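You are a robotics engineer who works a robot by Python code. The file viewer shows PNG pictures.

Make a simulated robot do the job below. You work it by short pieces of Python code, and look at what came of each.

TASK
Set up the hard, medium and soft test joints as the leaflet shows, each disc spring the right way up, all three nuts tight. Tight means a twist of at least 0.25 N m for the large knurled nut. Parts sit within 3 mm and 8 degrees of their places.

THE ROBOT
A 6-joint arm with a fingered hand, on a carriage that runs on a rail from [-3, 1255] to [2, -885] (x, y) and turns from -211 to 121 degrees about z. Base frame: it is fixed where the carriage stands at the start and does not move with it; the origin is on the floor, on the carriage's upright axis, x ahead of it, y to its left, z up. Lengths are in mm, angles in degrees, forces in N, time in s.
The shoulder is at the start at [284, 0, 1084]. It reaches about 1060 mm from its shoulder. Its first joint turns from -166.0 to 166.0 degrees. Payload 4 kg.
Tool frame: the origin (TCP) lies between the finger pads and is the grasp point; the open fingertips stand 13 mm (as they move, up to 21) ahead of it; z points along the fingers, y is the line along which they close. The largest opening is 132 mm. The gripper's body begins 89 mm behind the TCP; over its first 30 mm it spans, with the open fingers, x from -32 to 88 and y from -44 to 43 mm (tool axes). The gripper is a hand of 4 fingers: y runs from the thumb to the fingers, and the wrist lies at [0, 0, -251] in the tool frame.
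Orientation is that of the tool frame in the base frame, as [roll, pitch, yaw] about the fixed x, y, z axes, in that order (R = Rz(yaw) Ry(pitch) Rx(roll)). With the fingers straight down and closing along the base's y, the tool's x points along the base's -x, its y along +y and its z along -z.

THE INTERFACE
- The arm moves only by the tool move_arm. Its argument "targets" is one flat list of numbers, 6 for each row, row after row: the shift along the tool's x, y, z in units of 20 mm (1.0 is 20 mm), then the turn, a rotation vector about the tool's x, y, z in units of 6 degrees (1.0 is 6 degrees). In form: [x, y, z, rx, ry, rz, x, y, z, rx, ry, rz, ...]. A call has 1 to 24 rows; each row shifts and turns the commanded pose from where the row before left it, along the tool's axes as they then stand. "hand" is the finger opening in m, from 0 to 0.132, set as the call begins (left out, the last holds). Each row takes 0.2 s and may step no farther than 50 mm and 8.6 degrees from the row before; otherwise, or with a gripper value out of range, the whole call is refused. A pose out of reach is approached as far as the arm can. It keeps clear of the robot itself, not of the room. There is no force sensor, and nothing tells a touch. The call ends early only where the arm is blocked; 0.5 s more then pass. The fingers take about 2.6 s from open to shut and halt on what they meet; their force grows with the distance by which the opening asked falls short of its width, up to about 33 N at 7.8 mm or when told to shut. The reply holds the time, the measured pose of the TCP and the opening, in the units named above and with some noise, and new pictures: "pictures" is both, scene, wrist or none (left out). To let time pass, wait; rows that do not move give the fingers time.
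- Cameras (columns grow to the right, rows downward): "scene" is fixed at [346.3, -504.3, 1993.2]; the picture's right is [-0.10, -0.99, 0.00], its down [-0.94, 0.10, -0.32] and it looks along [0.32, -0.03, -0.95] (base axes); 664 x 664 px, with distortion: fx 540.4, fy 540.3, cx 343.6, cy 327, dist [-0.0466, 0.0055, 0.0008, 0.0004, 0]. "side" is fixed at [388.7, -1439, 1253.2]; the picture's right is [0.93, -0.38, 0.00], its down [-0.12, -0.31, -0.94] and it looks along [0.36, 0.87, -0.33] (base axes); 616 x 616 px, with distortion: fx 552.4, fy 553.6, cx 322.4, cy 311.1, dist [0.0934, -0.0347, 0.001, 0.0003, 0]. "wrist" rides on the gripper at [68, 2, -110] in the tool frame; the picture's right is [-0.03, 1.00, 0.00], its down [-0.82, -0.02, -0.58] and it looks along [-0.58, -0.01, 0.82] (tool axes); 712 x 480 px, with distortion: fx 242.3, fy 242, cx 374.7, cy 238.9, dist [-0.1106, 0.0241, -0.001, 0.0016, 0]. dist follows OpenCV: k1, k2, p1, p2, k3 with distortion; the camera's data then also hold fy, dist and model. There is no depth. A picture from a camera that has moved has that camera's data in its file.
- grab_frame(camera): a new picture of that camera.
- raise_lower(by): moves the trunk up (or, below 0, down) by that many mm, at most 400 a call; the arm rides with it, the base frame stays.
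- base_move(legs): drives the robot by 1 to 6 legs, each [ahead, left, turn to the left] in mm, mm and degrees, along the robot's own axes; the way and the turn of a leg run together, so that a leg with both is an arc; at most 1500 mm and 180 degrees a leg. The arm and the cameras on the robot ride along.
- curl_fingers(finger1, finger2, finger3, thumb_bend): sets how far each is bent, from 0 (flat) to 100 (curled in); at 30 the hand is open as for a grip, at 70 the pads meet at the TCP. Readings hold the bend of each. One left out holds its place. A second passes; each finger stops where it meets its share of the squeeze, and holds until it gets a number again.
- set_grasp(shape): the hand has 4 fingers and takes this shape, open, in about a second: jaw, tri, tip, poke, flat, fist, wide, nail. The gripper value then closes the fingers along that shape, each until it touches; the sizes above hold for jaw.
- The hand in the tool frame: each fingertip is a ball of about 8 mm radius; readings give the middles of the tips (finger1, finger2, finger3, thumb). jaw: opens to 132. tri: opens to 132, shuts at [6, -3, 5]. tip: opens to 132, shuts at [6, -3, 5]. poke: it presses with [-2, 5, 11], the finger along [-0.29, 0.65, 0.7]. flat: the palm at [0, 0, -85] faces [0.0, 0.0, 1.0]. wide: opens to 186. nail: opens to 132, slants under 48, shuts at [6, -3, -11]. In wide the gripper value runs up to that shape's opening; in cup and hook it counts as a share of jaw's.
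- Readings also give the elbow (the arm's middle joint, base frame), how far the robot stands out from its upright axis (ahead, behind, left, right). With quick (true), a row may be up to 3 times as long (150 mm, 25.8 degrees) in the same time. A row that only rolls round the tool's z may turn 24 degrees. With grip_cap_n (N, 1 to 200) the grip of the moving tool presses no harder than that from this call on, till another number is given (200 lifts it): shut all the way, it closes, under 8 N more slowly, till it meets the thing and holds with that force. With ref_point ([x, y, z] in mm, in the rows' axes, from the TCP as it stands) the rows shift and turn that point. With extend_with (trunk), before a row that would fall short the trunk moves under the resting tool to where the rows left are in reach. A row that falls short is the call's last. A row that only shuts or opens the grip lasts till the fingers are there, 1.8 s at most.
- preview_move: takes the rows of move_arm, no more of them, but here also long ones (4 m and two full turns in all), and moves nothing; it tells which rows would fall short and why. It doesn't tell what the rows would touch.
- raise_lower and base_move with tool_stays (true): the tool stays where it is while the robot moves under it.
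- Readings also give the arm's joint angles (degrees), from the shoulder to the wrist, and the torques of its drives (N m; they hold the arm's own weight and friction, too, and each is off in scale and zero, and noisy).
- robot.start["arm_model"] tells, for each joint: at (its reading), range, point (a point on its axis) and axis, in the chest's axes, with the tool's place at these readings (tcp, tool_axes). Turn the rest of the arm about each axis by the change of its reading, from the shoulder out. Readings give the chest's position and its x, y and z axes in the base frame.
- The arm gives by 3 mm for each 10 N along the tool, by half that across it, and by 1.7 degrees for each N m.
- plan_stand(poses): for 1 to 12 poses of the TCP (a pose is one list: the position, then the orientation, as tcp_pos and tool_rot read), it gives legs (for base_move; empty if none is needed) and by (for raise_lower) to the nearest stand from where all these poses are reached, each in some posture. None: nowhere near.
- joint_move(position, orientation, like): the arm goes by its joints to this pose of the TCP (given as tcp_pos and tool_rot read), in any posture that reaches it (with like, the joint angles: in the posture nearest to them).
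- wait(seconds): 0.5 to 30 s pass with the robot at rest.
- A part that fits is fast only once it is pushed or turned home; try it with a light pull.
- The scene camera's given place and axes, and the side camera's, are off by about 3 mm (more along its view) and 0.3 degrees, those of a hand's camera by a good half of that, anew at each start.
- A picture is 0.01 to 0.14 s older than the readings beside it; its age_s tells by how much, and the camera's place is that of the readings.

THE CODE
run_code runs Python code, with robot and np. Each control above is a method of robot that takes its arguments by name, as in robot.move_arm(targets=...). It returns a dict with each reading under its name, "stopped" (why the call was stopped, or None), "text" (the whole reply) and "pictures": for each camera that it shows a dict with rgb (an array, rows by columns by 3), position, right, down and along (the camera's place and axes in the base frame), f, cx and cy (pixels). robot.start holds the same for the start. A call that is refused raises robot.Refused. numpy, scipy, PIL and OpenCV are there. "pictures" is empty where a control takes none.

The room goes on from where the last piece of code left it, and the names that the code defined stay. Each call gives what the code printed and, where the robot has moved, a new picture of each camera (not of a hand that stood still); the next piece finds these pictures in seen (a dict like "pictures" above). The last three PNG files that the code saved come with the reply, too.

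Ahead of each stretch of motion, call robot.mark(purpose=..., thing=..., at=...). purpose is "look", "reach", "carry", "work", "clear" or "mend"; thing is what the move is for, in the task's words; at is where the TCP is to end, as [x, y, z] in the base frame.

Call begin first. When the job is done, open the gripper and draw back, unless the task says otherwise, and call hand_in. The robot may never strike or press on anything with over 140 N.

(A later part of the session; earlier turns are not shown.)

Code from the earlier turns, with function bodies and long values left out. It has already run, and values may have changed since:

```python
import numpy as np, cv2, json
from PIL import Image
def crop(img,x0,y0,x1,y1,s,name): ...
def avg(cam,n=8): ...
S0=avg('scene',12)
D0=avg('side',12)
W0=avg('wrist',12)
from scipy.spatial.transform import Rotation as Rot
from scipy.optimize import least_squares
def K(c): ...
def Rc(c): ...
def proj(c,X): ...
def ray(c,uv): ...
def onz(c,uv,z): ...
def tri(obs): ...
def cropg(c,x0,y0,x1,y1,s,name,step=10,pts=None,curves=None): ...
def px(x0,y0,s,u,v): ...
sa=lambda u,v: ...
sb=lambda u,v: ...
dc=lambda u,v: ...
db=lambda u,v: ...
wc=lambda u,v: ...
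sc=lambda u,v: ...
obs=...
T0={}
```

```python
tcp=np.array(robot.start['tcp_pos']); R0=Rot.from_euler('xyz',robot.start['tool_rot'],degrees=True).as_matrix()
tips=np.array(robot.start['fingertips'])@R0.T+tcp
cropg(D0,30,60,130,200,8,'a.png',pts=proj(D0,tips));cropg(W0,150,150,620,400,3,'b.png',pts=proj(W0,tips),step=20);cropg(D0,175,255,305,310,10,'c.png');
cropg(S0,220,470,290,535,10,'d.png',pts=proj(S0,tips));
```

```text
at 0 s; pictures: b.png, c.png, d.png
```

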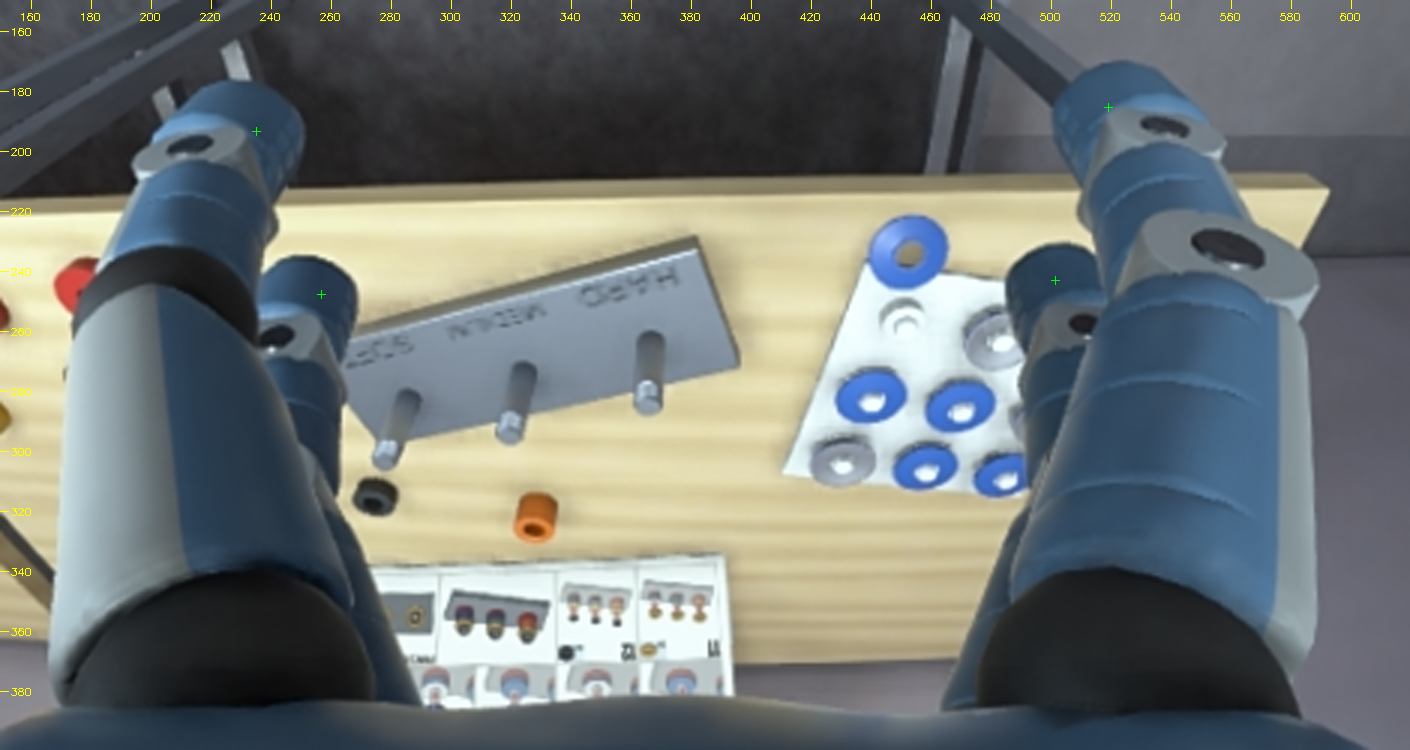

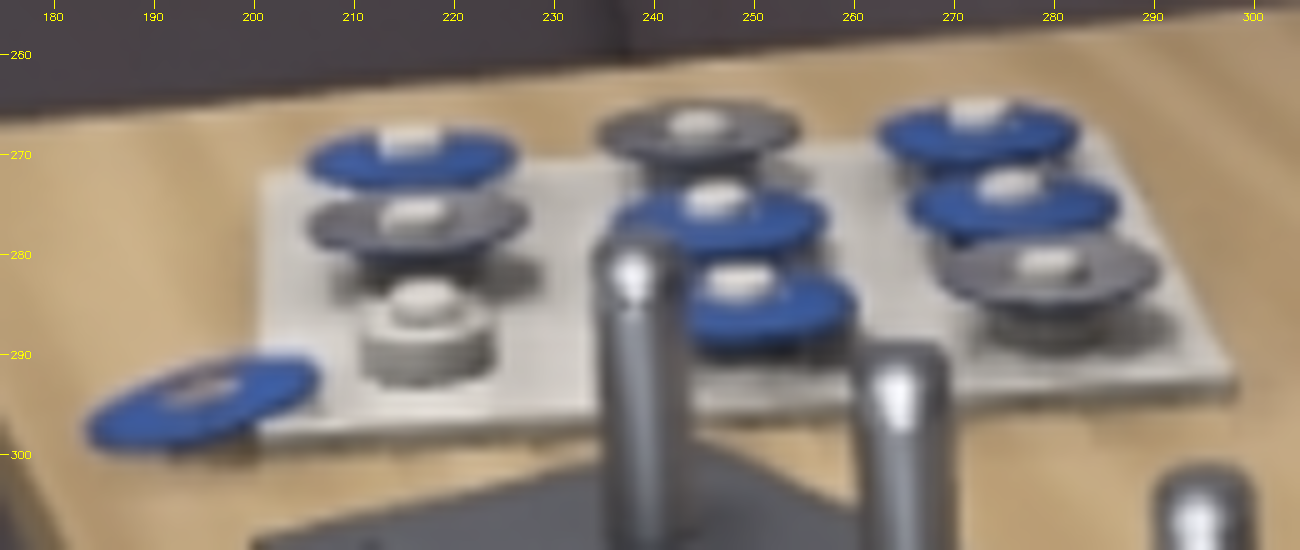

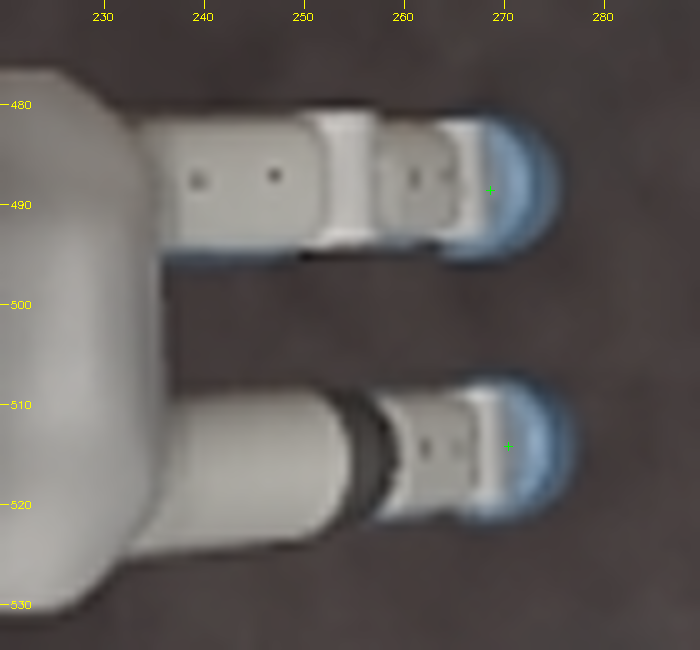

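View /workdir/runs/start0/a.png

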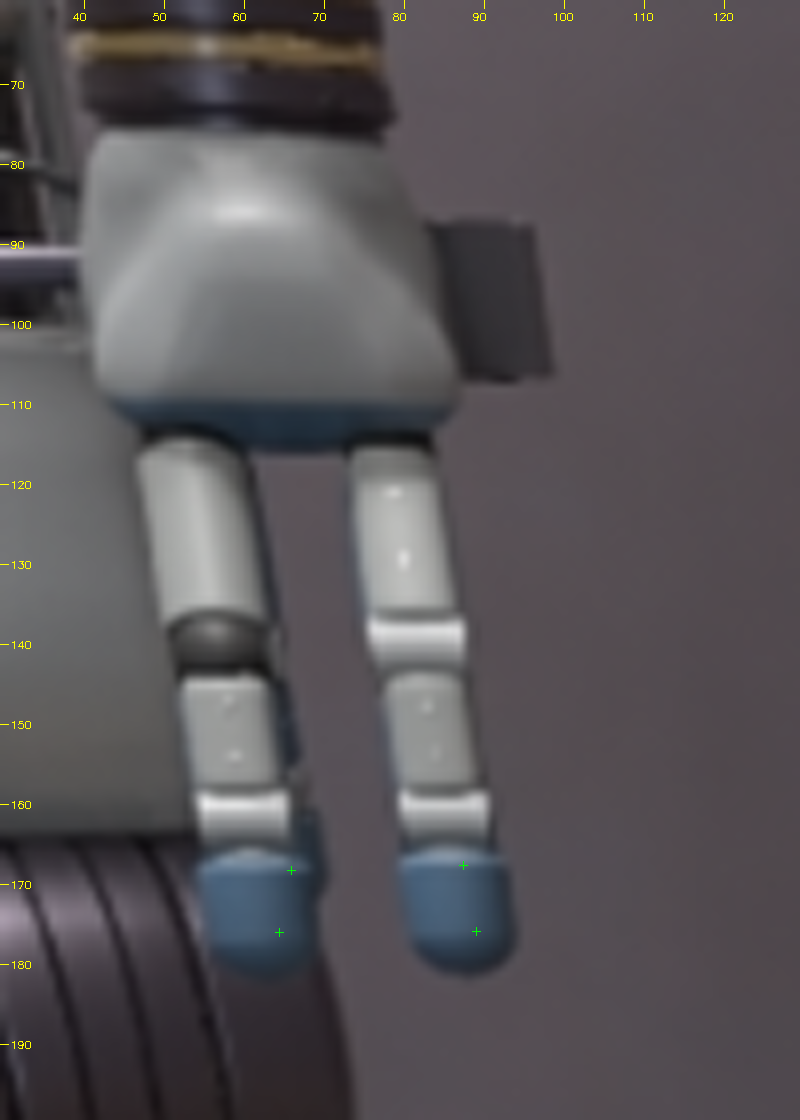

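```python
from scipy.ndimage import map_coordinates, gaussian_filter
def circ(C,r,ang,n=None):
    ang=np.asarray(ang)
    if n is None: e1,e2=np.array([1.,0,0]),np.array([0,1.,0])
    else:
        n=np.array(n,float);n/=np.linalg.norm(n);e1=np.array([1.,0,0])-n*n[0];e1/=np.linalg.norm(e1);e2=np.cross(n,e1)
    return np.array(C,float)+r*(np.cos(ang)[:,None]*e1+np.sin(ang)[:,None]*e2)
def fimg(c):
    if 'f32' not in c: c['f32']=c['rgb'].astype(float)
    return c['f32']
def edge_search(c,p,nrm,rng=2.5,minG=6,feat=None):
    img=fimg(c) if feat is None else feat
    ts=np.arange(-rng-1,rng+1.01,0.25)
    tg=np.c_[-nrm[:,1],nrm[:,0]]
    prof=0
    for o in(-.5,0,.5):
        q=p[:,None,:]+ts[None,:,None]*nrm[:,None,:]+o*tg[:,None,:]
        prof=prof+np.stack([map_coordinates(img[...,k],[q[...,1],q[...,0]],order=1,mode='nearest') for k in range(img.shape[2])],-1)/3
    g=np.linalg.norm(prof[:,6:]-prof[:,:-6],axis=-1)/1.5; tt=ts[3:-3]
    i=np.argmax(g*np.exp(-0.5*(tt/(rng*1.2))**2),1)
    out=np.full(len(p),np.nan)
    for j in range(len(p)):
        k=i[j]
        while 0<k<len(tt)-1 and max(g[j,k-1],g[j,k+1])>g[j,k]: k+= 1 if g[j,k+1]>g[j,k-1] else -1
        if 0<k<len(tt)-1 and g[j,k]>minG:
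            lo,hi=max(k-3,0),min(k+4,len(tt)); w=np.clip(g[j,lo:hi]-0.7*g[j,k],0,None); out[j]=(w*tt[lo:hi]).sum()/w.sum()
    return out
def cyl_curves(c,x,y,zt,zb,R,rh=None,n=24):
    # returns list of (kind, angles)
    a0=np.arctan2(c['position'][1]-y,c['position'][0]-x)
    dist=np.hypot(c['position'][1]-y,c['position'][0]-x); half=np.arccos(min(R/dist,1))
    out=[('top',a0+np.linspace(half+.1,2*np.pi-half-.1,n)),('bot',a0+np.linspace(-half+.1,half-.1,n))]
    return out
def campert(c,d):
    e=dict(c); Rr=Rot.from_rotvec(np.radians(d[3:6])).as_matrix()
    e['position']=c['position']+d[:3]
    for k in('right','down','along'): e[k]=Rr@c[k]
    return e
parts={'red1':(30,16),'red2':(30,16),'red3':(30,16),'gold1':(30,8),'gold2':(30,8),'gold3':(30,8),'nut1':(20,16),'nut2':(20,16),'nut3':(20,16),'green':(20,18),'orange':(20,30)}
names=list(parts); kinds=['red','gold','nut','green','orange']
kind=lambda n:n.rstrip('123')
x0=np.r_[np.zeros(12),847.,np.array([T0[n][:2] for n in names]).ravel(),[30,16,30,8,20,16,20,18,20,30]]
def unpack(x):
    cams=[campert(S0,x[:6]),campert(D0,x[6:12])]; zt=x[12]; xy=x[13:13+2*len(names)].reshape(-1,2); dims=x[13+2*len(names):].reshape(-1,2)
    return cams,zt,xy,dims
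def model_pts(x,ci,ni,kd,ang):
    cams,zt,xy,dims=unpack(x); R,h=dims[kinds.index(kind(names[ni]))]
    z=zt+h if kd!='bot' else zt
    return proj(cams[ci],circ([*xy[ni],z],R,ang))
x=x0.copy()
for it in range(4):
    cams,zt,xy,dims=unpack(x); O=[]
    for ci,c in enumerate(cams):
        for ni,nm in enumerate(names):
            R,h=dims[kinds.index(kind(nm))]
            cv=cyl_curves(c,*xy[ni],zt+h,zt,R)
            if ci==1 and kind(nm) in('red',): cv.append(('top',cv[1][1]))
            for kd,ang in cv:
                if ci==1 and ((nm=='red1' and kd=='bot')): continue
                p=model_pts(x,ci,ni,kd,ang); t=model_pts(x,ci,ni,kd,ang+.01)-p; t/=np.linalg.norm(t,axis=1)[:,None]; nr=np.c_[t[:,1],-t[:,0]]
                o=edge_search([S0,D0][ci],p,nr,2.5 if it<2 else 1.5); ok=~np.isnan(o)
                O.append((ci,ni,kd,ang[ok],(p+nr*o[:,None])[ok],nr[ok]))
    def res(x):
        cams,zt,xy,dims=unpack(x); r=[]
        for ci,ni,kd,ang,q,nr in O:
            R,h=dims[kinds.index(kind(names[ni]))]
            r.append(((proj(cams[ci],circ([*xy[ni],zt+(h if kd!='bot' else 0)],R,ang))-q)*nr).sum(1)/0.5)
        r.append(x[:12]/np.array([2,2,3,.2,.2,.2,2,3,2,.2,.2,.2]))
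        return np.concatenate(r)
    s=least_squares(res,x,loss='soft_l1'); x=s.x
    print(np.sqrt(np.mean(s.fun**2))*.5)
cams,zt,xy,dims=unpack(x); print(x[:12].round(2),zt); print(dict(zip(kinds,dims.round(1).tolist())))
for n,p in zip(names,xy): print(n,p.round(1))
XB=x.copy()
cu=[[],[]]
for ci,ni,kd,ang,q,nr in O: cu[ci].append(model_pts(x,ci,ni,kd,ang))
cropg(S0,280,200,560,400,5,'a.png',curves=[c for c in cu[0] if len(c)]);cropg(D0,250,295,590,500,4,'b.png',curves=[c for c in cu[1] if len(c)]);
```

```text
0.3125832668651239
0.20418035036430401
0.19048770766730222
0.18499254229059336
[-0.82  0.25 -0.83 -0.15 -0.1   0.01  0.82 -0.56  0.36 -0.03 -0.11 -0.18] 848.028488519014
{'red': [29.1, 15.0], 'gold': [29.3, 7.8], 'nut': [19.7, 15.3], 'green': [18.8, 18.0], 'orange': [19.2, 26.8]}
red1 [ 629.  -692.5]
red2 [ 610.3 -773.4]
red3 [ 625.8 -902.9]
gold1 [ 753.2 -677.9]
gold2 [ 709.7 -826.8]
gold3 [ 748.2 -979.1]
nut1 [ 851.3 -612.5]
nut2 [ 882.8 -686.5]
nut3 [ 948.6 -935.7]
green [ 914.3 -780.7]
orange [ 870.6 -461.9]
at 0 s; pictures: a.png, b.png
```

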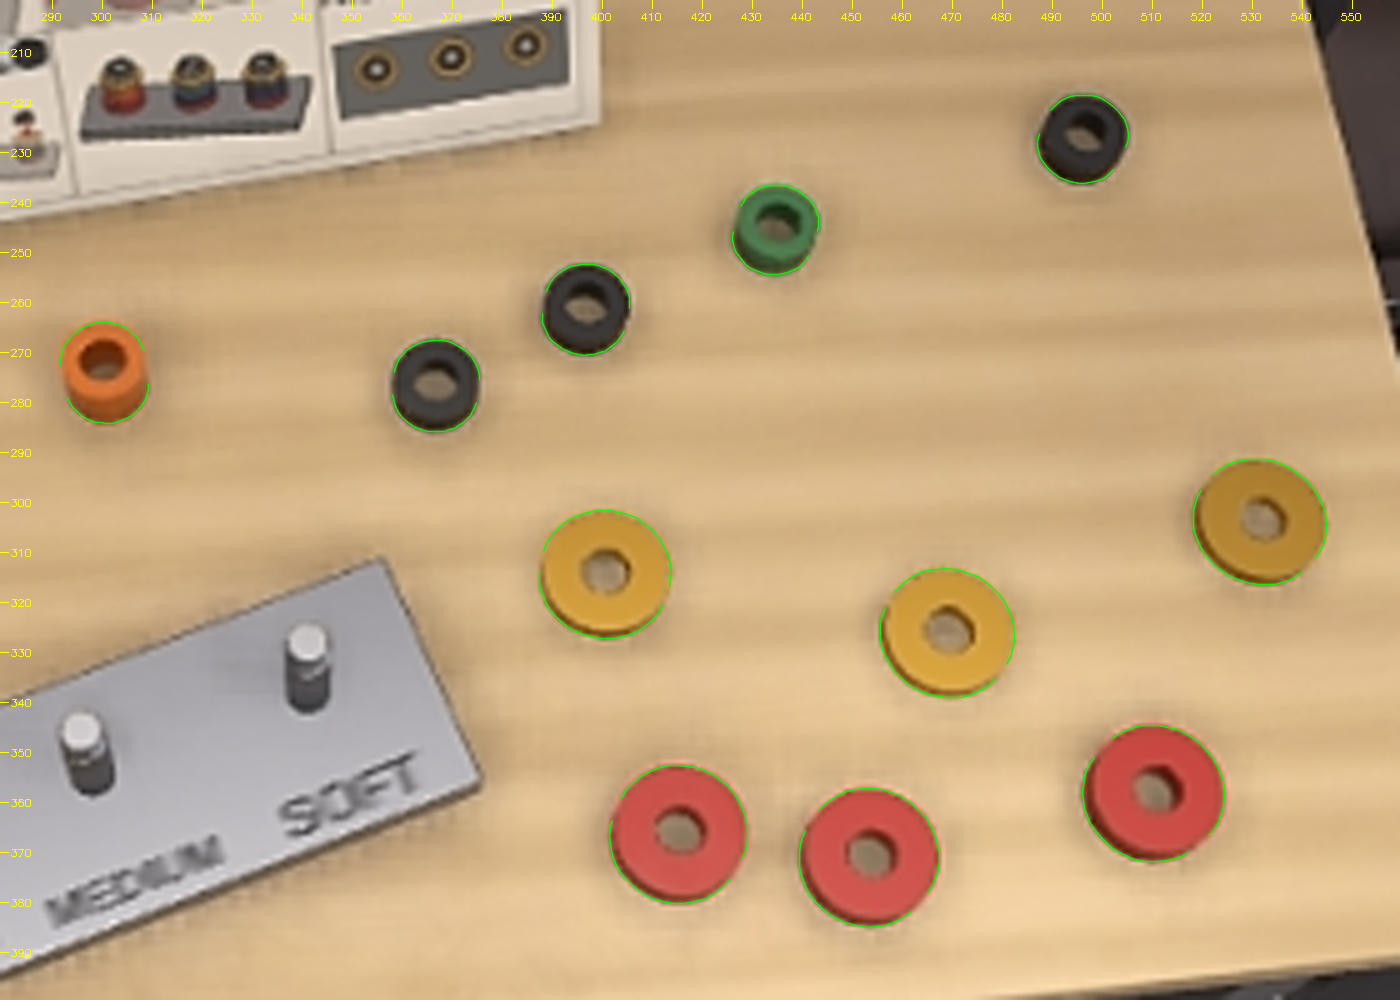

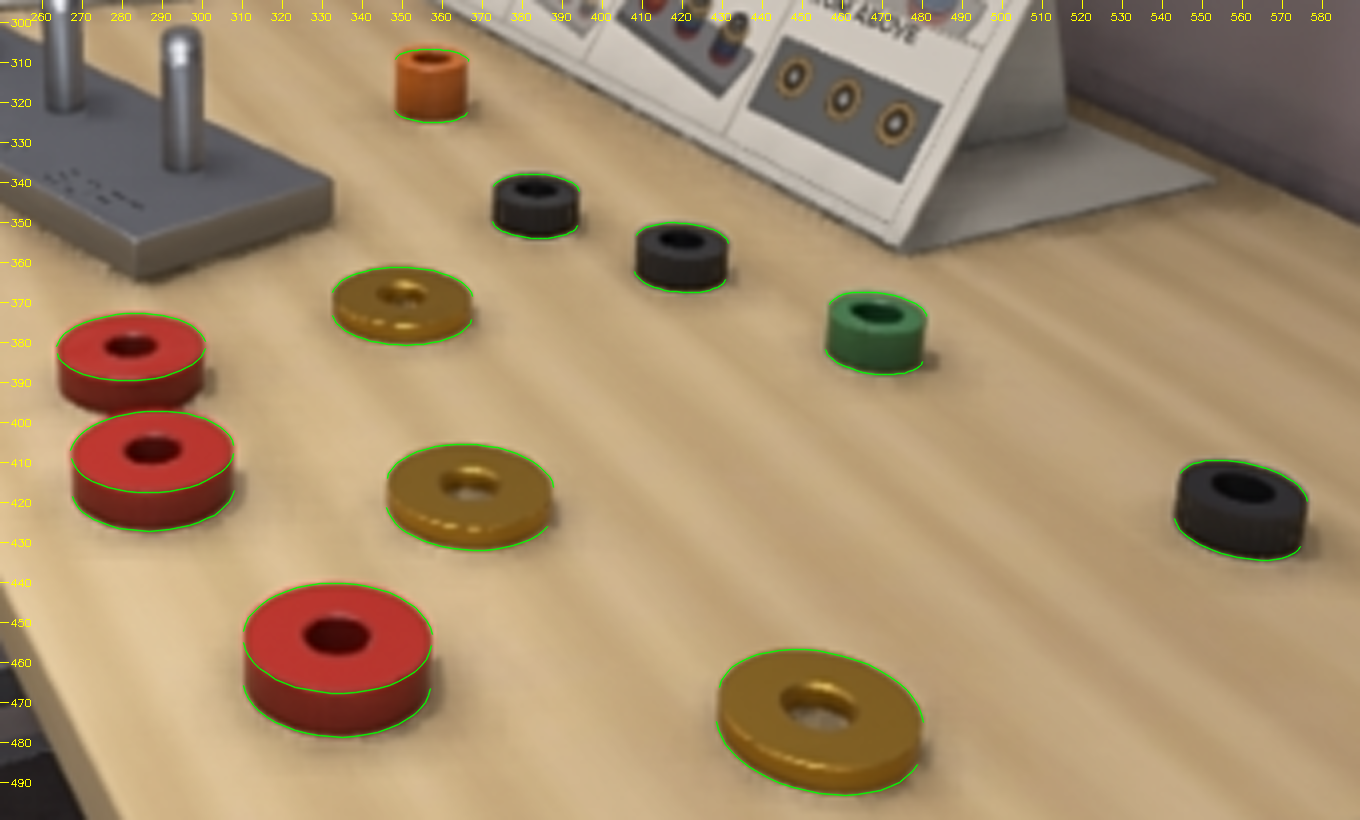

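```python
Sc,Dc=cams
PP={n:np.array(p) for n,p in zip(names,xy)}
poses=[[949,-936,870,180,0,180],[748,-979,870,180,0,180],[816,-42,880,180,0,170],[668,-14,880,180,0,170],[949,-936,980,180,0,180],[816,-42,980,180,0,170],[705,-540,940,180,0,180],[586,-166,870,180,0,180]]
print(robot.plan_stand(poses=poses))
am=robot.start['arm_model']
def fk(q):
    T=np.eye(4)
    for i in range(7):
        ax=np.array(am['axis'][i]); 
        if not ax.any(): continue
        Rr=Rot.from_rotvec(ax/np.linalg.norm(ax)*np.radians(q[i]-am['at'][i])).as_matrix(); p=np.array(am['point'][i])
        M=np.eye(4);M[:3,:3]=Rr;M[:3,3]=p-Rr@p; T=T@M
    return T[:3,:3]@np.array(am['tcp'])+T[:3,3], T[:3,:3]@np.array(am['tool_axes']).T
def Ryaw(yaw,pitch=0,roll=180): return Rot.from_euler('xyz',[roll,pitch,yaw],degrees=True).as_matrix()
def ik(p,R,chest):
    d=np.array(p)-chest; q1=-np.degrees(np.arctan2(d[1],d[0])); yaw=np.degrees(np.arctan2(R[1,0],R[0,0]))%360
    def f(v):
        q=[v[0],v[1],0,v[2],v[3],v[4],v[5]]; pp,RR=fk(q); return np.r_[pp-d,Rot.from_matrix(RR@R.T).as_rotvec()*300]
    s=least_squares(f,[q1,30,80,0,70,90-q1-yaw]); return s.x.round(1),np.linalg.norm(s.fun).round(1)
for yb in(-500,-550,-600):
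    print(yb)
    for p in poses: print('  ',p[:3],ik(p[:3],Ryaw(p[5]),np.array([284,yb,1084.7])))
```

```text
{'stopped': None, 'text': 'legs: None\nby: None', 'legs': None, 'by': None, 'pictures': {}}
-500
   [949, -936, 870] (array([  33.3,   74.3,   27.7,    0. ,   78. , -123.3]), np.float64(0.0))
   [748, -979, 870] (array([  45.9,   49.8,   79.3,    0. ,   50.9, -135.9]), np.float64(0.0))
   [816, -42, 880] (array([-40.7,  53.7,  69.5,   0. ,  56.8, -39.3]), np.float64(0.0))
   [668, -14, 880] (array([-51.7,  43.6,  90.5,   0. ,  45.9, -28.3]), np.float64(0.0))
   [949, -936, 980] (array([  33.3,   74.1,   11.5,    0. ,   94. , -123.3]), np.float64(3.5))
   [816, -42, 980] (array([-40.7,  47.6,  65.3,   0. ,  67.1, -39.3]), np.float64(0.0))
   [705, -540, 940] (array([  5.4,  18.4, 126.1,   0. ,  35.5, -95.4]), np.float64(0.0))
   [586, -166, 870] (array([-47.9,  29. , 123.4,   0. ,  27.6, -42.1]), np.float64(0.0))
-550
   [949, -936, 870] (array([  30.1,   66.1,   45.1,    0. ,   68.8, -120.1]), np.float64(0.0))
   [748, -979, 870] (array([  42.8,   45.8,   87.8,    0. ,   46.4, -132.8]), np.float64(0.0))
   [816, -42, 880] (array([-43.7,  58.9,  58.7,   0. ,  62.5, -36.3]), np.float64(0.0))
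   [668, -14, 880] (array([-54.4,  48.1,  81. ,   0. ,  50.8, -25.6]), np.float64(0.0))
   [949, -936, 980] (array([  30.1,   61.4,   37.9,    0. ,   80.7, -120.1]), np.float64(0.0))
   [816, -42, 980] (array([-43.7,  53.5,  53.8,   0. ,  72.7, -36.3]), np.float64(0.0))
   [705, -540, 940] (array([ -1.4,  18.3, 126.4,   0. ,  35.4, -88.6]), np.float64(0.0))
   [586, -166, 870] (array([-51.8,  32.2, 116.7,   0. ,  31.2, -38.2]), np.float64(0.0))
-600
   [949, -936, 870] (array([  26.8,   61.2,   55.4,    0. ,   63.4, -116.8]), np.float64(0.0))
   [748, -979, 870] (array([  39.2,   42.3,   95.1,    0. ,   42.6, -129.2]), np.float64(0.0))
   [816, -42, 880] (array([-46.4,  66. ,  43.8,   0. ,  70.2, -33.6]), np.float64(0.0))
   [668, -14, 880] (array([-56.8,  53.5,  69.9,   0. ,  56.6, -23.2]), np.float64(0.0))
   [949, -936, 980] (array([  26.8,   55.4,   49.9,    0. ,   74.6, -116.8]), np.float64(0.0))
   [816, -42, 980] (array([-46.4,  62. ,  36.7,   0. ,  81.3, -33.6]), np.float64(0.0))
   [705, -540, 940] (array([ -8.1,  18.7, 125.7,   0. ,  35.6, -81.9]), np.float64(0.0))
   [586, -166, 870] (array([-55.2,  35.7, 109.2,   0. ,  35.1, -34.8]), np.float64(0.0))
at 0 s; pictures: scene, wrist, side
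```

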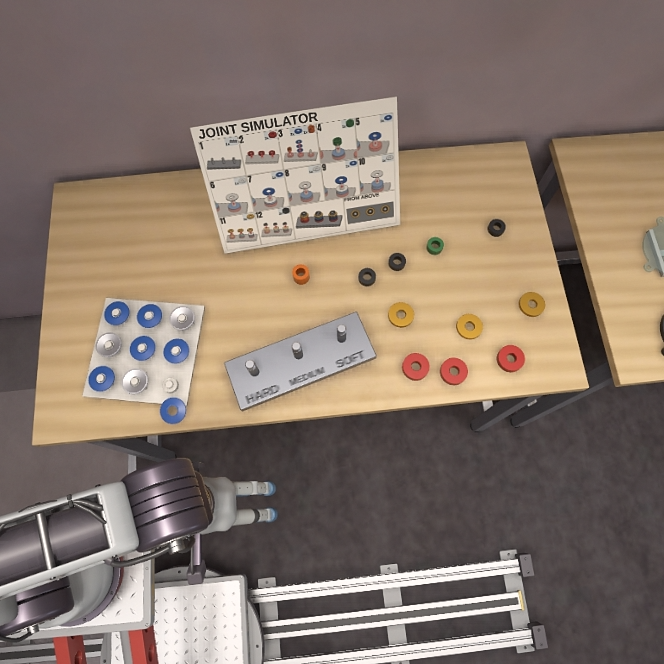

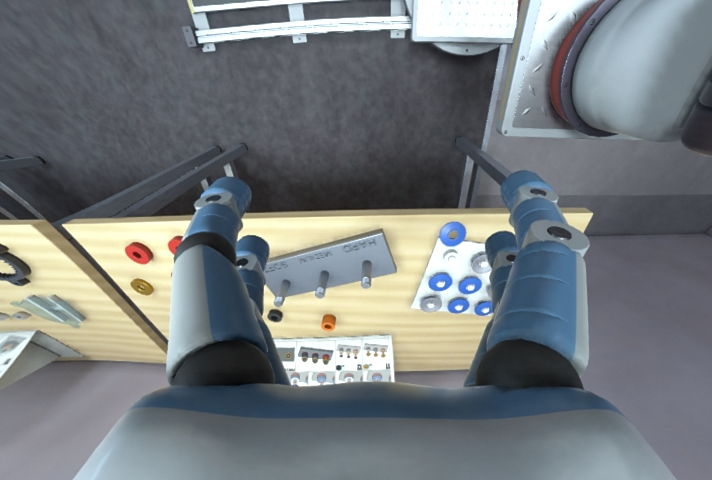

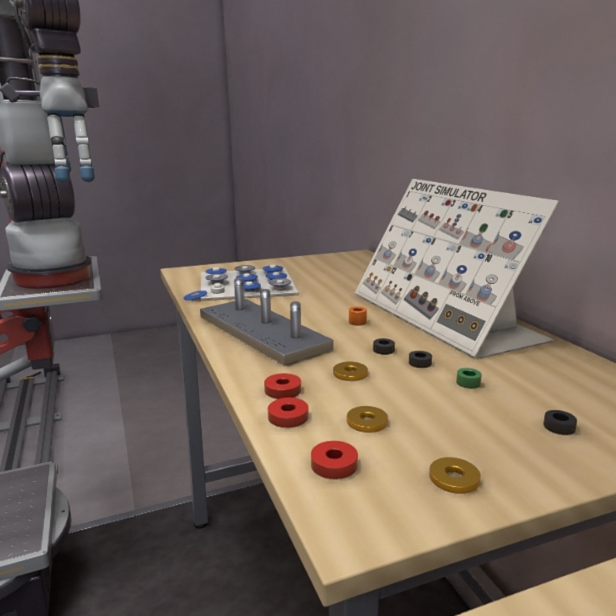

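```python
for sub in([0,1],[0,1,4],[2,3,5],[6,7],[0,2],[0,1,2,3,6,7],[1,2,3,6,7]):
    print(sub,robot.plan_stand(poses=[poses[i] for i in sub])['text'].replace('\n',' '))
spr={'b00':(281,199),'b01':(477,216),'s02':(674,230),'s10':(232,387),'b11':(436,410),'b12':(638,426),'b20':(190,592),'s21':(391,609),'bL':(618,784)}
def fit_circle(cs,C,R,n=None,fitz=False,fitR=False,fitn=False,angs=None,rng=2.5,iters=3,minG=6,verbose=False):
    v=np.array([*C,R,0,0],float)
    if n is not None: v[4:]=np.array(n[:2])/n[2]
    free=[0,1]+([2] if fitz else [])+([3] if fitR else [])+([4,5] if fitn else [])
    mp=lambda v,c,a:proj(c,circ(v[:3],v[3],a,[v[4],v[5],1]))
    for it in range(iters):
        O=[]
        for i,c in enumerate(cs):
            a=np.linspace(0,2*np.pi,72,endpoint=False) if angs is None else angs[i]
            p=mp(v,c,a);t=mp(v,c,a+.01)-p;t/=np.linalg.norm(t,axis=1)[:,None];nr=np.c_[t[:,1],-t[:,0]]
            o=edge_search(c,p,nr,rng if it==0 else max(rng*.6,1.5),minG);ok=~np.isnan(o);O.append((c,a[ok],(p+nr*o[:,None])[ok],nr[ok]))
        def rs(u):
            w=v.copy();w[free]=u
            return np.concatenate([((mp(w,c,a)-q)*nr).sum(1) for c,a,q,nr in O])
        s=least_squares(rs,v[free],loss='cauchy',f_scale=.4);v[free]=s.x
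    return v,np.median(np.abs(s.fun)),len(s.fun),O
Sc['f32']=S0['f32'];Dc['f32']=D0['f32']
cuS=[];cuD=[];SP={}
for k,uv in spr.items():
    z={'b':867,'s':870}[k[0]] if k!='bL' else 855
    C=onz(Sc,sc(*uv),z)[0]
    v,e,nn,_=fit_circle([Sc,Dc],C,29.3,fitz=True,fitR=True,fitn=(k=='bL'),n=[-.2,0,1] if k=='bL' else None); SP[k]=v
    print(k,v.round(2),round(e,2),nn)
    a=np.linspace(0,2*np.pi,60);X=circ(v[:3],v[3],a,[v[4],v[5],1]);cuS.append(proj(Sc,X));cuD.append(proj(Dc,X))
cropg(S0,70,280,250,440,6,'a.png',curves=cuS);cropg(D0,175,255,305,310,10,'b.png',curves=cuD);
for k in('studH','studM','studS','bc1','bc2','bc3','peg00','peg02','peg22','peg20','trayc'):
    o=obs[k]; print(k,tri([(Sc,o[0][1]),(Dc,o[1][1])])[0].round(1))
```

```text
[0, 1] legs: [[2.2, -822.4, 0.0]] by: -100.0
[0, 1, 4] legs: [[2.3, -888.3, 0.0]] by: -100.0
[2, 3, 5] legs: [] by: 0.0
[6, 7] legs: [[0.2, -72.4, 0.0]] by: 0.0
[0, 2] legs: [[1.6, -597.4, 0.0]] by: -100.0
[0, 1, 2, 3, 6, 7] legs: [[1.6, -597.4, 0.0]] by: -100.0
[1, 2, 3, 6, 7] legs: [[1.2, -447.4, 0.0]] by: 0.0
b00 [816.71 -43.84 866.89  28.58   0.     0.  ] 0.17 139
b01 [ 802.75 -117.49  866.49   28.44    0.      0.  ] 0.18 142
s02 [ 787.15 -192.26  872.02   26.48    0.      0.  ] 0.38 138
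s10 [741.21 -33.09 872.02  28.49   0.     0.  ] 0.31 132
b11 [ 728.05 -104.05  868.26   28.32    0.      0.  ] 0.18 136
b12 [ 714.06 -177.91  867.93   28.34    0.      0.  ] 0.15 139
b20 [668.78 -15.66 866.73  28.49   0.     0.  ] 0.18 140
s21 [654.47 -90.76 871.77  26.55   0.     0.  ] 0.33 142
bL [ 5.8666e+02 -1.6627e+02  8.5355e+02  2.8100e+01 -2.0000e-01 -1.0000e-02] 0.09 142
studH [ 649.7 -345.9  934.5]
studM [ 677.7 -442.5  934.5]
studS [ 706.2 -538.6  934.6]
bc1 [ 571.9 -313.9  868.4]
bc2 [ 659.3 -609.5  868.4]
bc3 [ 764.4 -578.   868.3]
peg00 [816.1 -44.4 874.8]
peg02 [ 787.3 -193.4  876.2]
peg22 [ 640.2 -163.5  875.2]
peg20 [668.9 -17.  875.4]
trayc [ 820.  -237.   852.7]
at 0 s; pictures: scene, wrist, side, a.png, b.png
```

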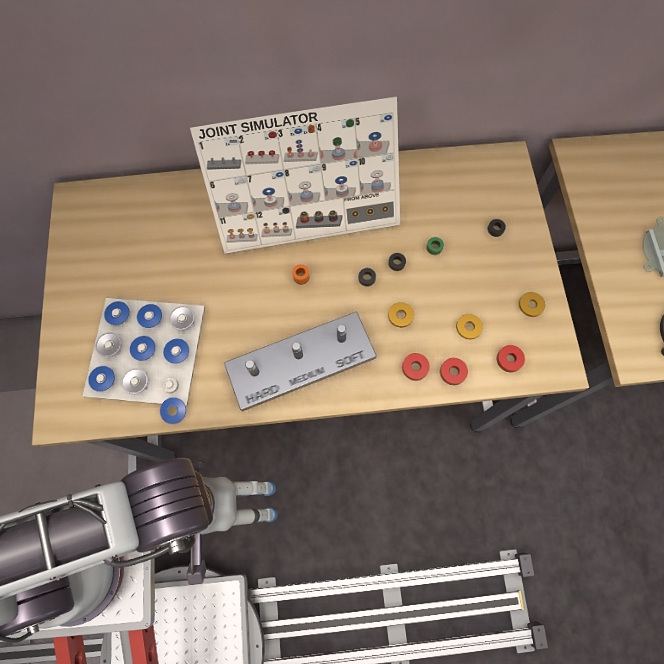

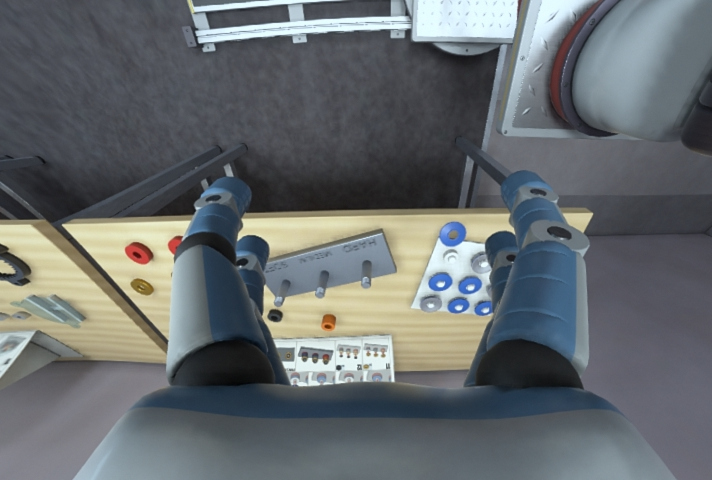

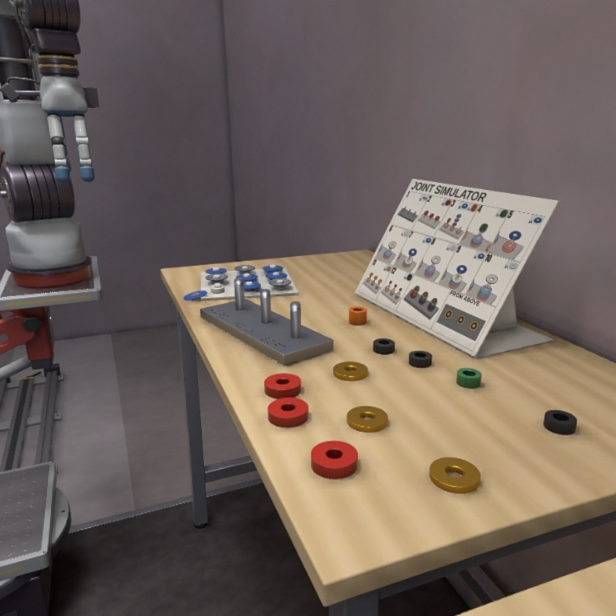

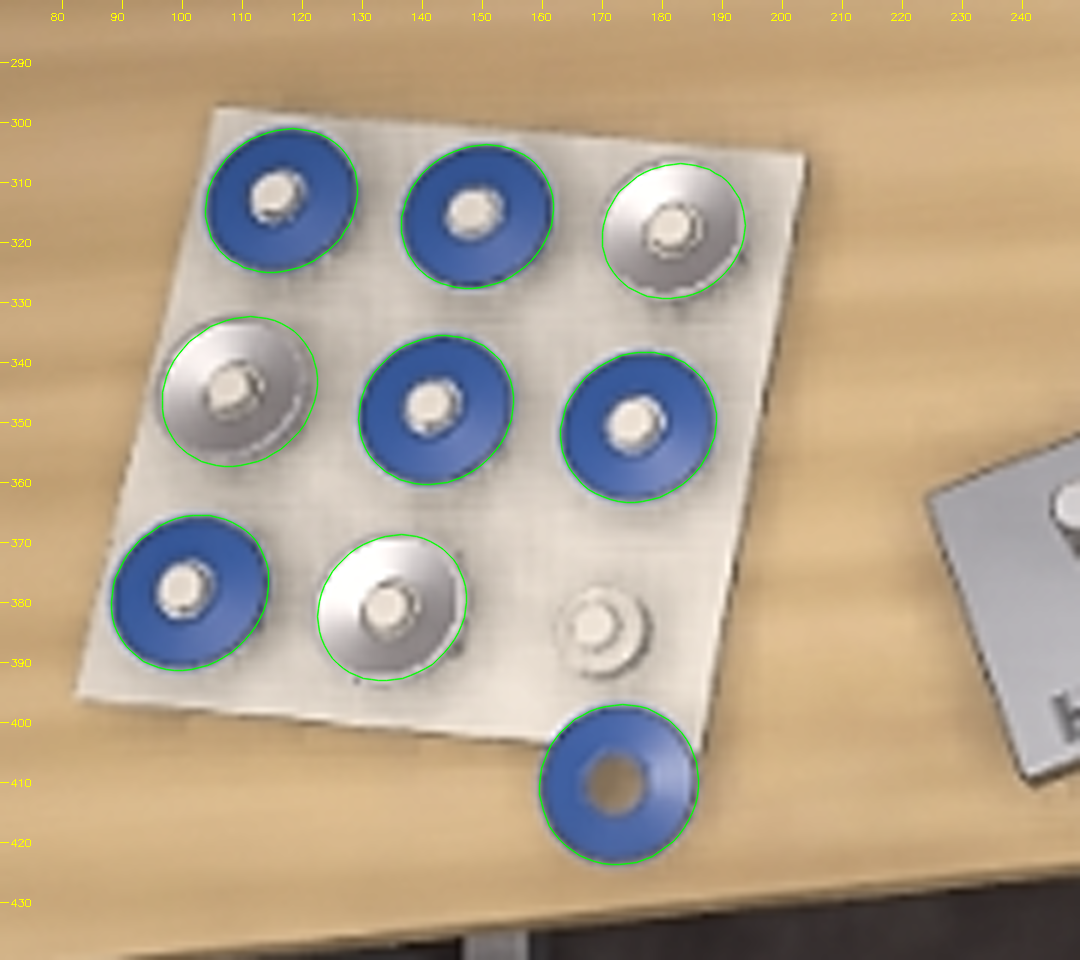

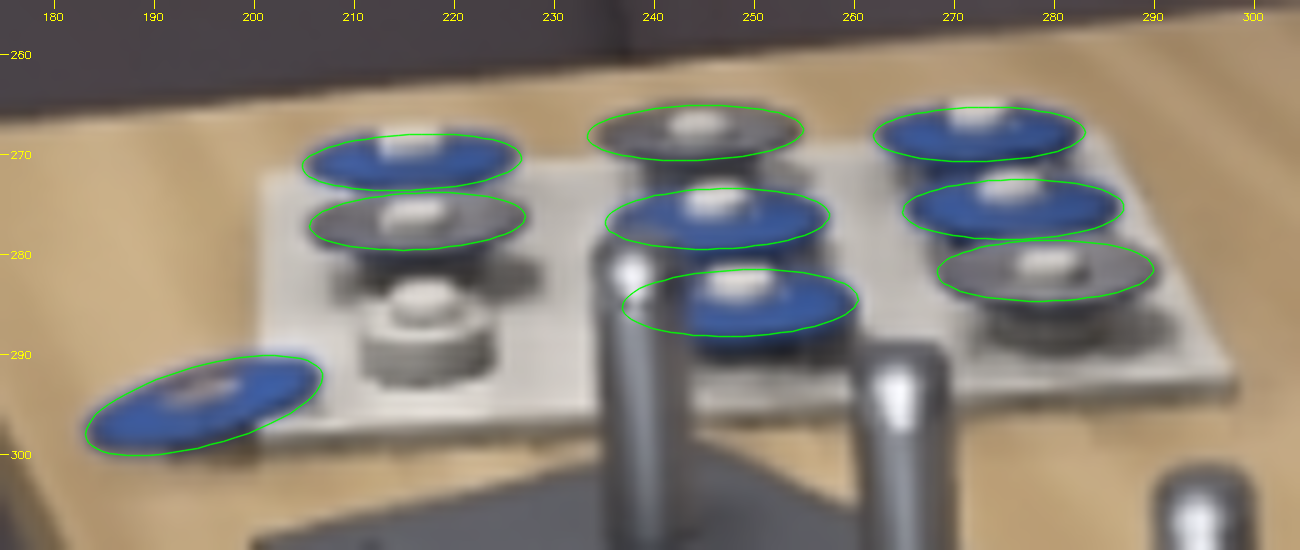

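```python
LOG=[]
def Rof(r): return Rot.from_euler('xyz',r['tool_rot'],degrees=True).as_matrix()
def show(r):
    print('t',r['time'],'tcp',r['tcp_pos'],'rot',r['tool_rot'],'w',r['gripper_width'],'stop',r['stopped'])
    print('   tips',r['fingertips'],'\n   q',r['joint angles'],'tau',r['joint torques'])
robot.mark(purpose='reach',thing='red washer',at=[371,-902,1159])
r=robot.base_move(legs=[[1.2,-578,0]]); print(r['text'])
W1=avg('wrist',6); print({a:b for a,b in W1.items() if a not in('rgb','f32')})
```

```text
time: 3.4
tcp_pos: [372.7, -905.8, 1158.4]
tool_rot: [180.0, 0.0, 179.8]
gripper_width: 131.9
shape: jaw
bend: [30.0, 30.0, 30.0, 30.0]
fingertips: [[18.4, 74.0, 4.8], [-18.3, 74.2, 4.5], [-18.8, -73.9, 5.5], [17.9, -74.4, 4.7]]
joint angles: [74.8, -9.5, 0.0, 120.8, 0.0, 68.7, -164.8]
joint torques: [0.07, -6.23, -0.01, -11.53, -0.11, -0.05, -0.08]
elbow: [277.4, -552.4, 1508.6]
trunk travel left (down, up): [-400.0, 228.0]
robot x, y, heading: [-1.9, -583.2, -0.4]
stands out: [421.0, 300.0, 2066.0, 535.0]
chest position: [285.4, -580.9, 1084.8]
chest axes: [[1.0, -0.0037, 0.0001], [0.0037, 1.0, 0.0], [-0.0001, 0.0, 1.0]]
{'position': array([ 302.6, -902.2, 1267.8]), 'right': array([2.830e-02, 9.996e-01, 8.000e-04]), 'down': array([ 0.8168, -0.0236,  0.5765]), 'along': array([ 0.5764, -0.0155, -0.817 ]), 'f': 242.3, 'cx': 374.7, 'cy': 238.9, 'fy': 242.0, 'dist': array([-0.1106,  0.0241, -0.001 ,  0.0016,  0.    ]), 'model': 'radial', 'age_s': 0.128}
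at 3 s; pictures: scene, wrist, side
```

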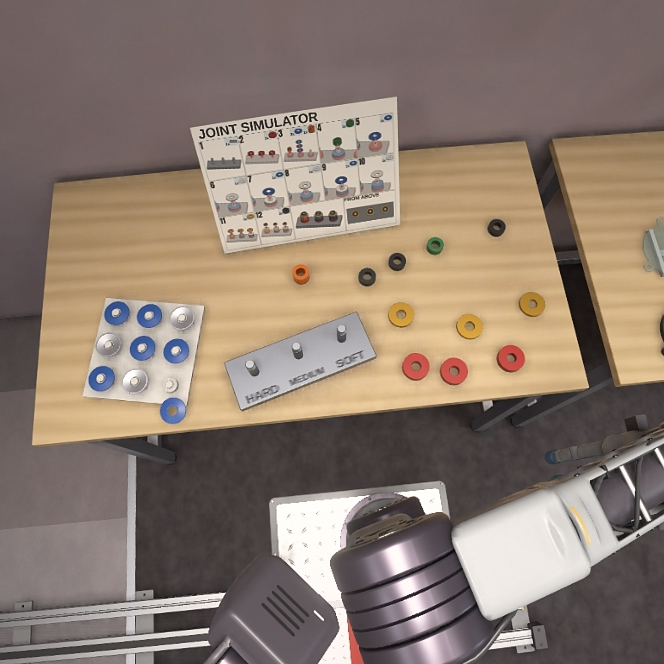

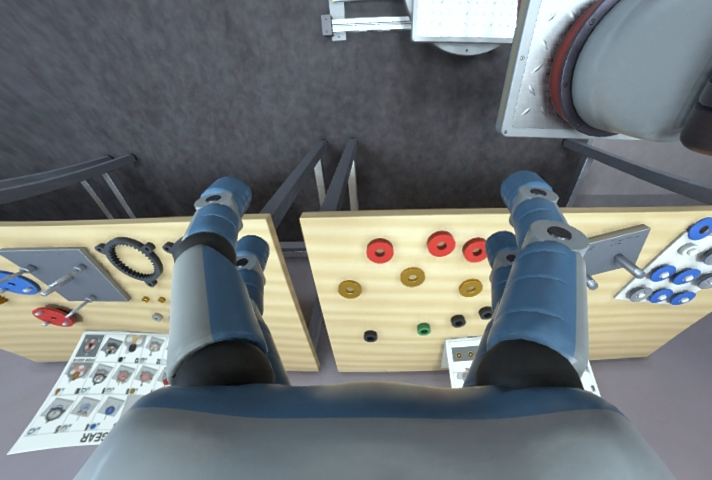

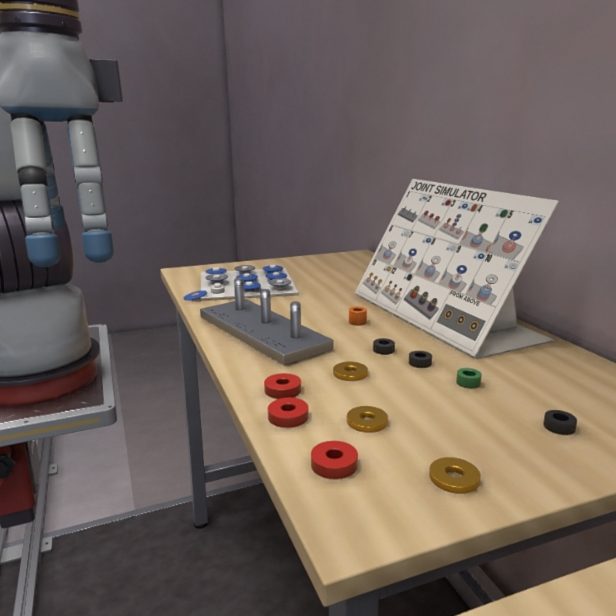

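```python
for i in range(3):
    c=robot.grab_frame(camera='wrist')['pictures']['wrist']; print(c['position'],c['along'],c['right'],c['age_s'])
print(seen['wrist']['position'],seen['wrist']['along'],seen['wrist']['right'])
CH=np.array(r['chest position']); CHR=np.array(r['chest axes']).T
print(CH,CHR)
cmdP=CH+CHR@np.array(am['tcp']); cmdR=CHR@np.array(am['tool_axes']).T; cmdR=Rot.from_matrix(cmdR).as_matrix()
print(cmdP,Rot.from_matrix(cmdR).as_euler('xyz',degrees=True))
def rows_for(poses,P=None,R=None):
    P=cmdP.copy() if P is None else P; R=cmdR.copy() if R is None else R; out=[]
    for p,Rn in poses:
        out+=list(R.T@(np.array(p)-P)/20)+list(np.degrees(Rot.from_matrix(R.T@Rn).as_rotvec())/6); P=np.array(p,float);R=Rn
    return [float(round(v,5)) for v in out]
pv=[([626,-903,900],Ryaw(180)),([949,-936,960],Ryaw(180)),([949,-936,865],Ryaw(180)),([750,-500,1000],Ryaw(180)),([817,-44,960],Ryaw(169)),([817,-44,875],Ryaw(169))]
print(robot.preview_move(targets=rows_for(pv))['text'])
cropg(avg('side',4),0,100,140,280,6,'a.png');
```

```text
[ 302.6 -902.2 1267.8] [ 0.5764 -0.0155 -0.817 ] [2.830e-02 9.996e-01 8.000e-04] 0.128
[ 302.6 -902.2 1267.8] [ 0.5764 -0.0155 -0.817 ] [2.830e-02 9.996e-01 8.000e-04] 0.128
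[ 302.6 -902.2 1267.8] [ 0.5764 -0.0155 -0.817 ] [2.830e-02 9.996e-01 8.000e-04] 0.128
[ 302.6 -902.2 1267.8] [ 0.5764 -0.0155 -0.817 ] [2.830e-02 9.996e-01 8.000e-04]
[ 285.4 -580.9 1084.8] [[ 1.0e+00  3.7e-03 -1.0e-04]
 [-3.7e-03  1.0e+00  0.0e+00]
 [ 1.0e-04  0.0e+00  1.0e+00]]
[ 371.6982  -904.02375 1159.20875] [ 1.79999990e+02 -3.81585903e-08  1.79793736e+02]
every row is in reach
fingertips at the last pose, as now bent (base frame): [[813.0, 31.0, 870.0], [848.0, 25.0, 870.0], [820.0, -121.0, 870.0], [785.0, -114.0, 870.0]]
at 3 s; pictures: scene, wrist, side, a.png
```

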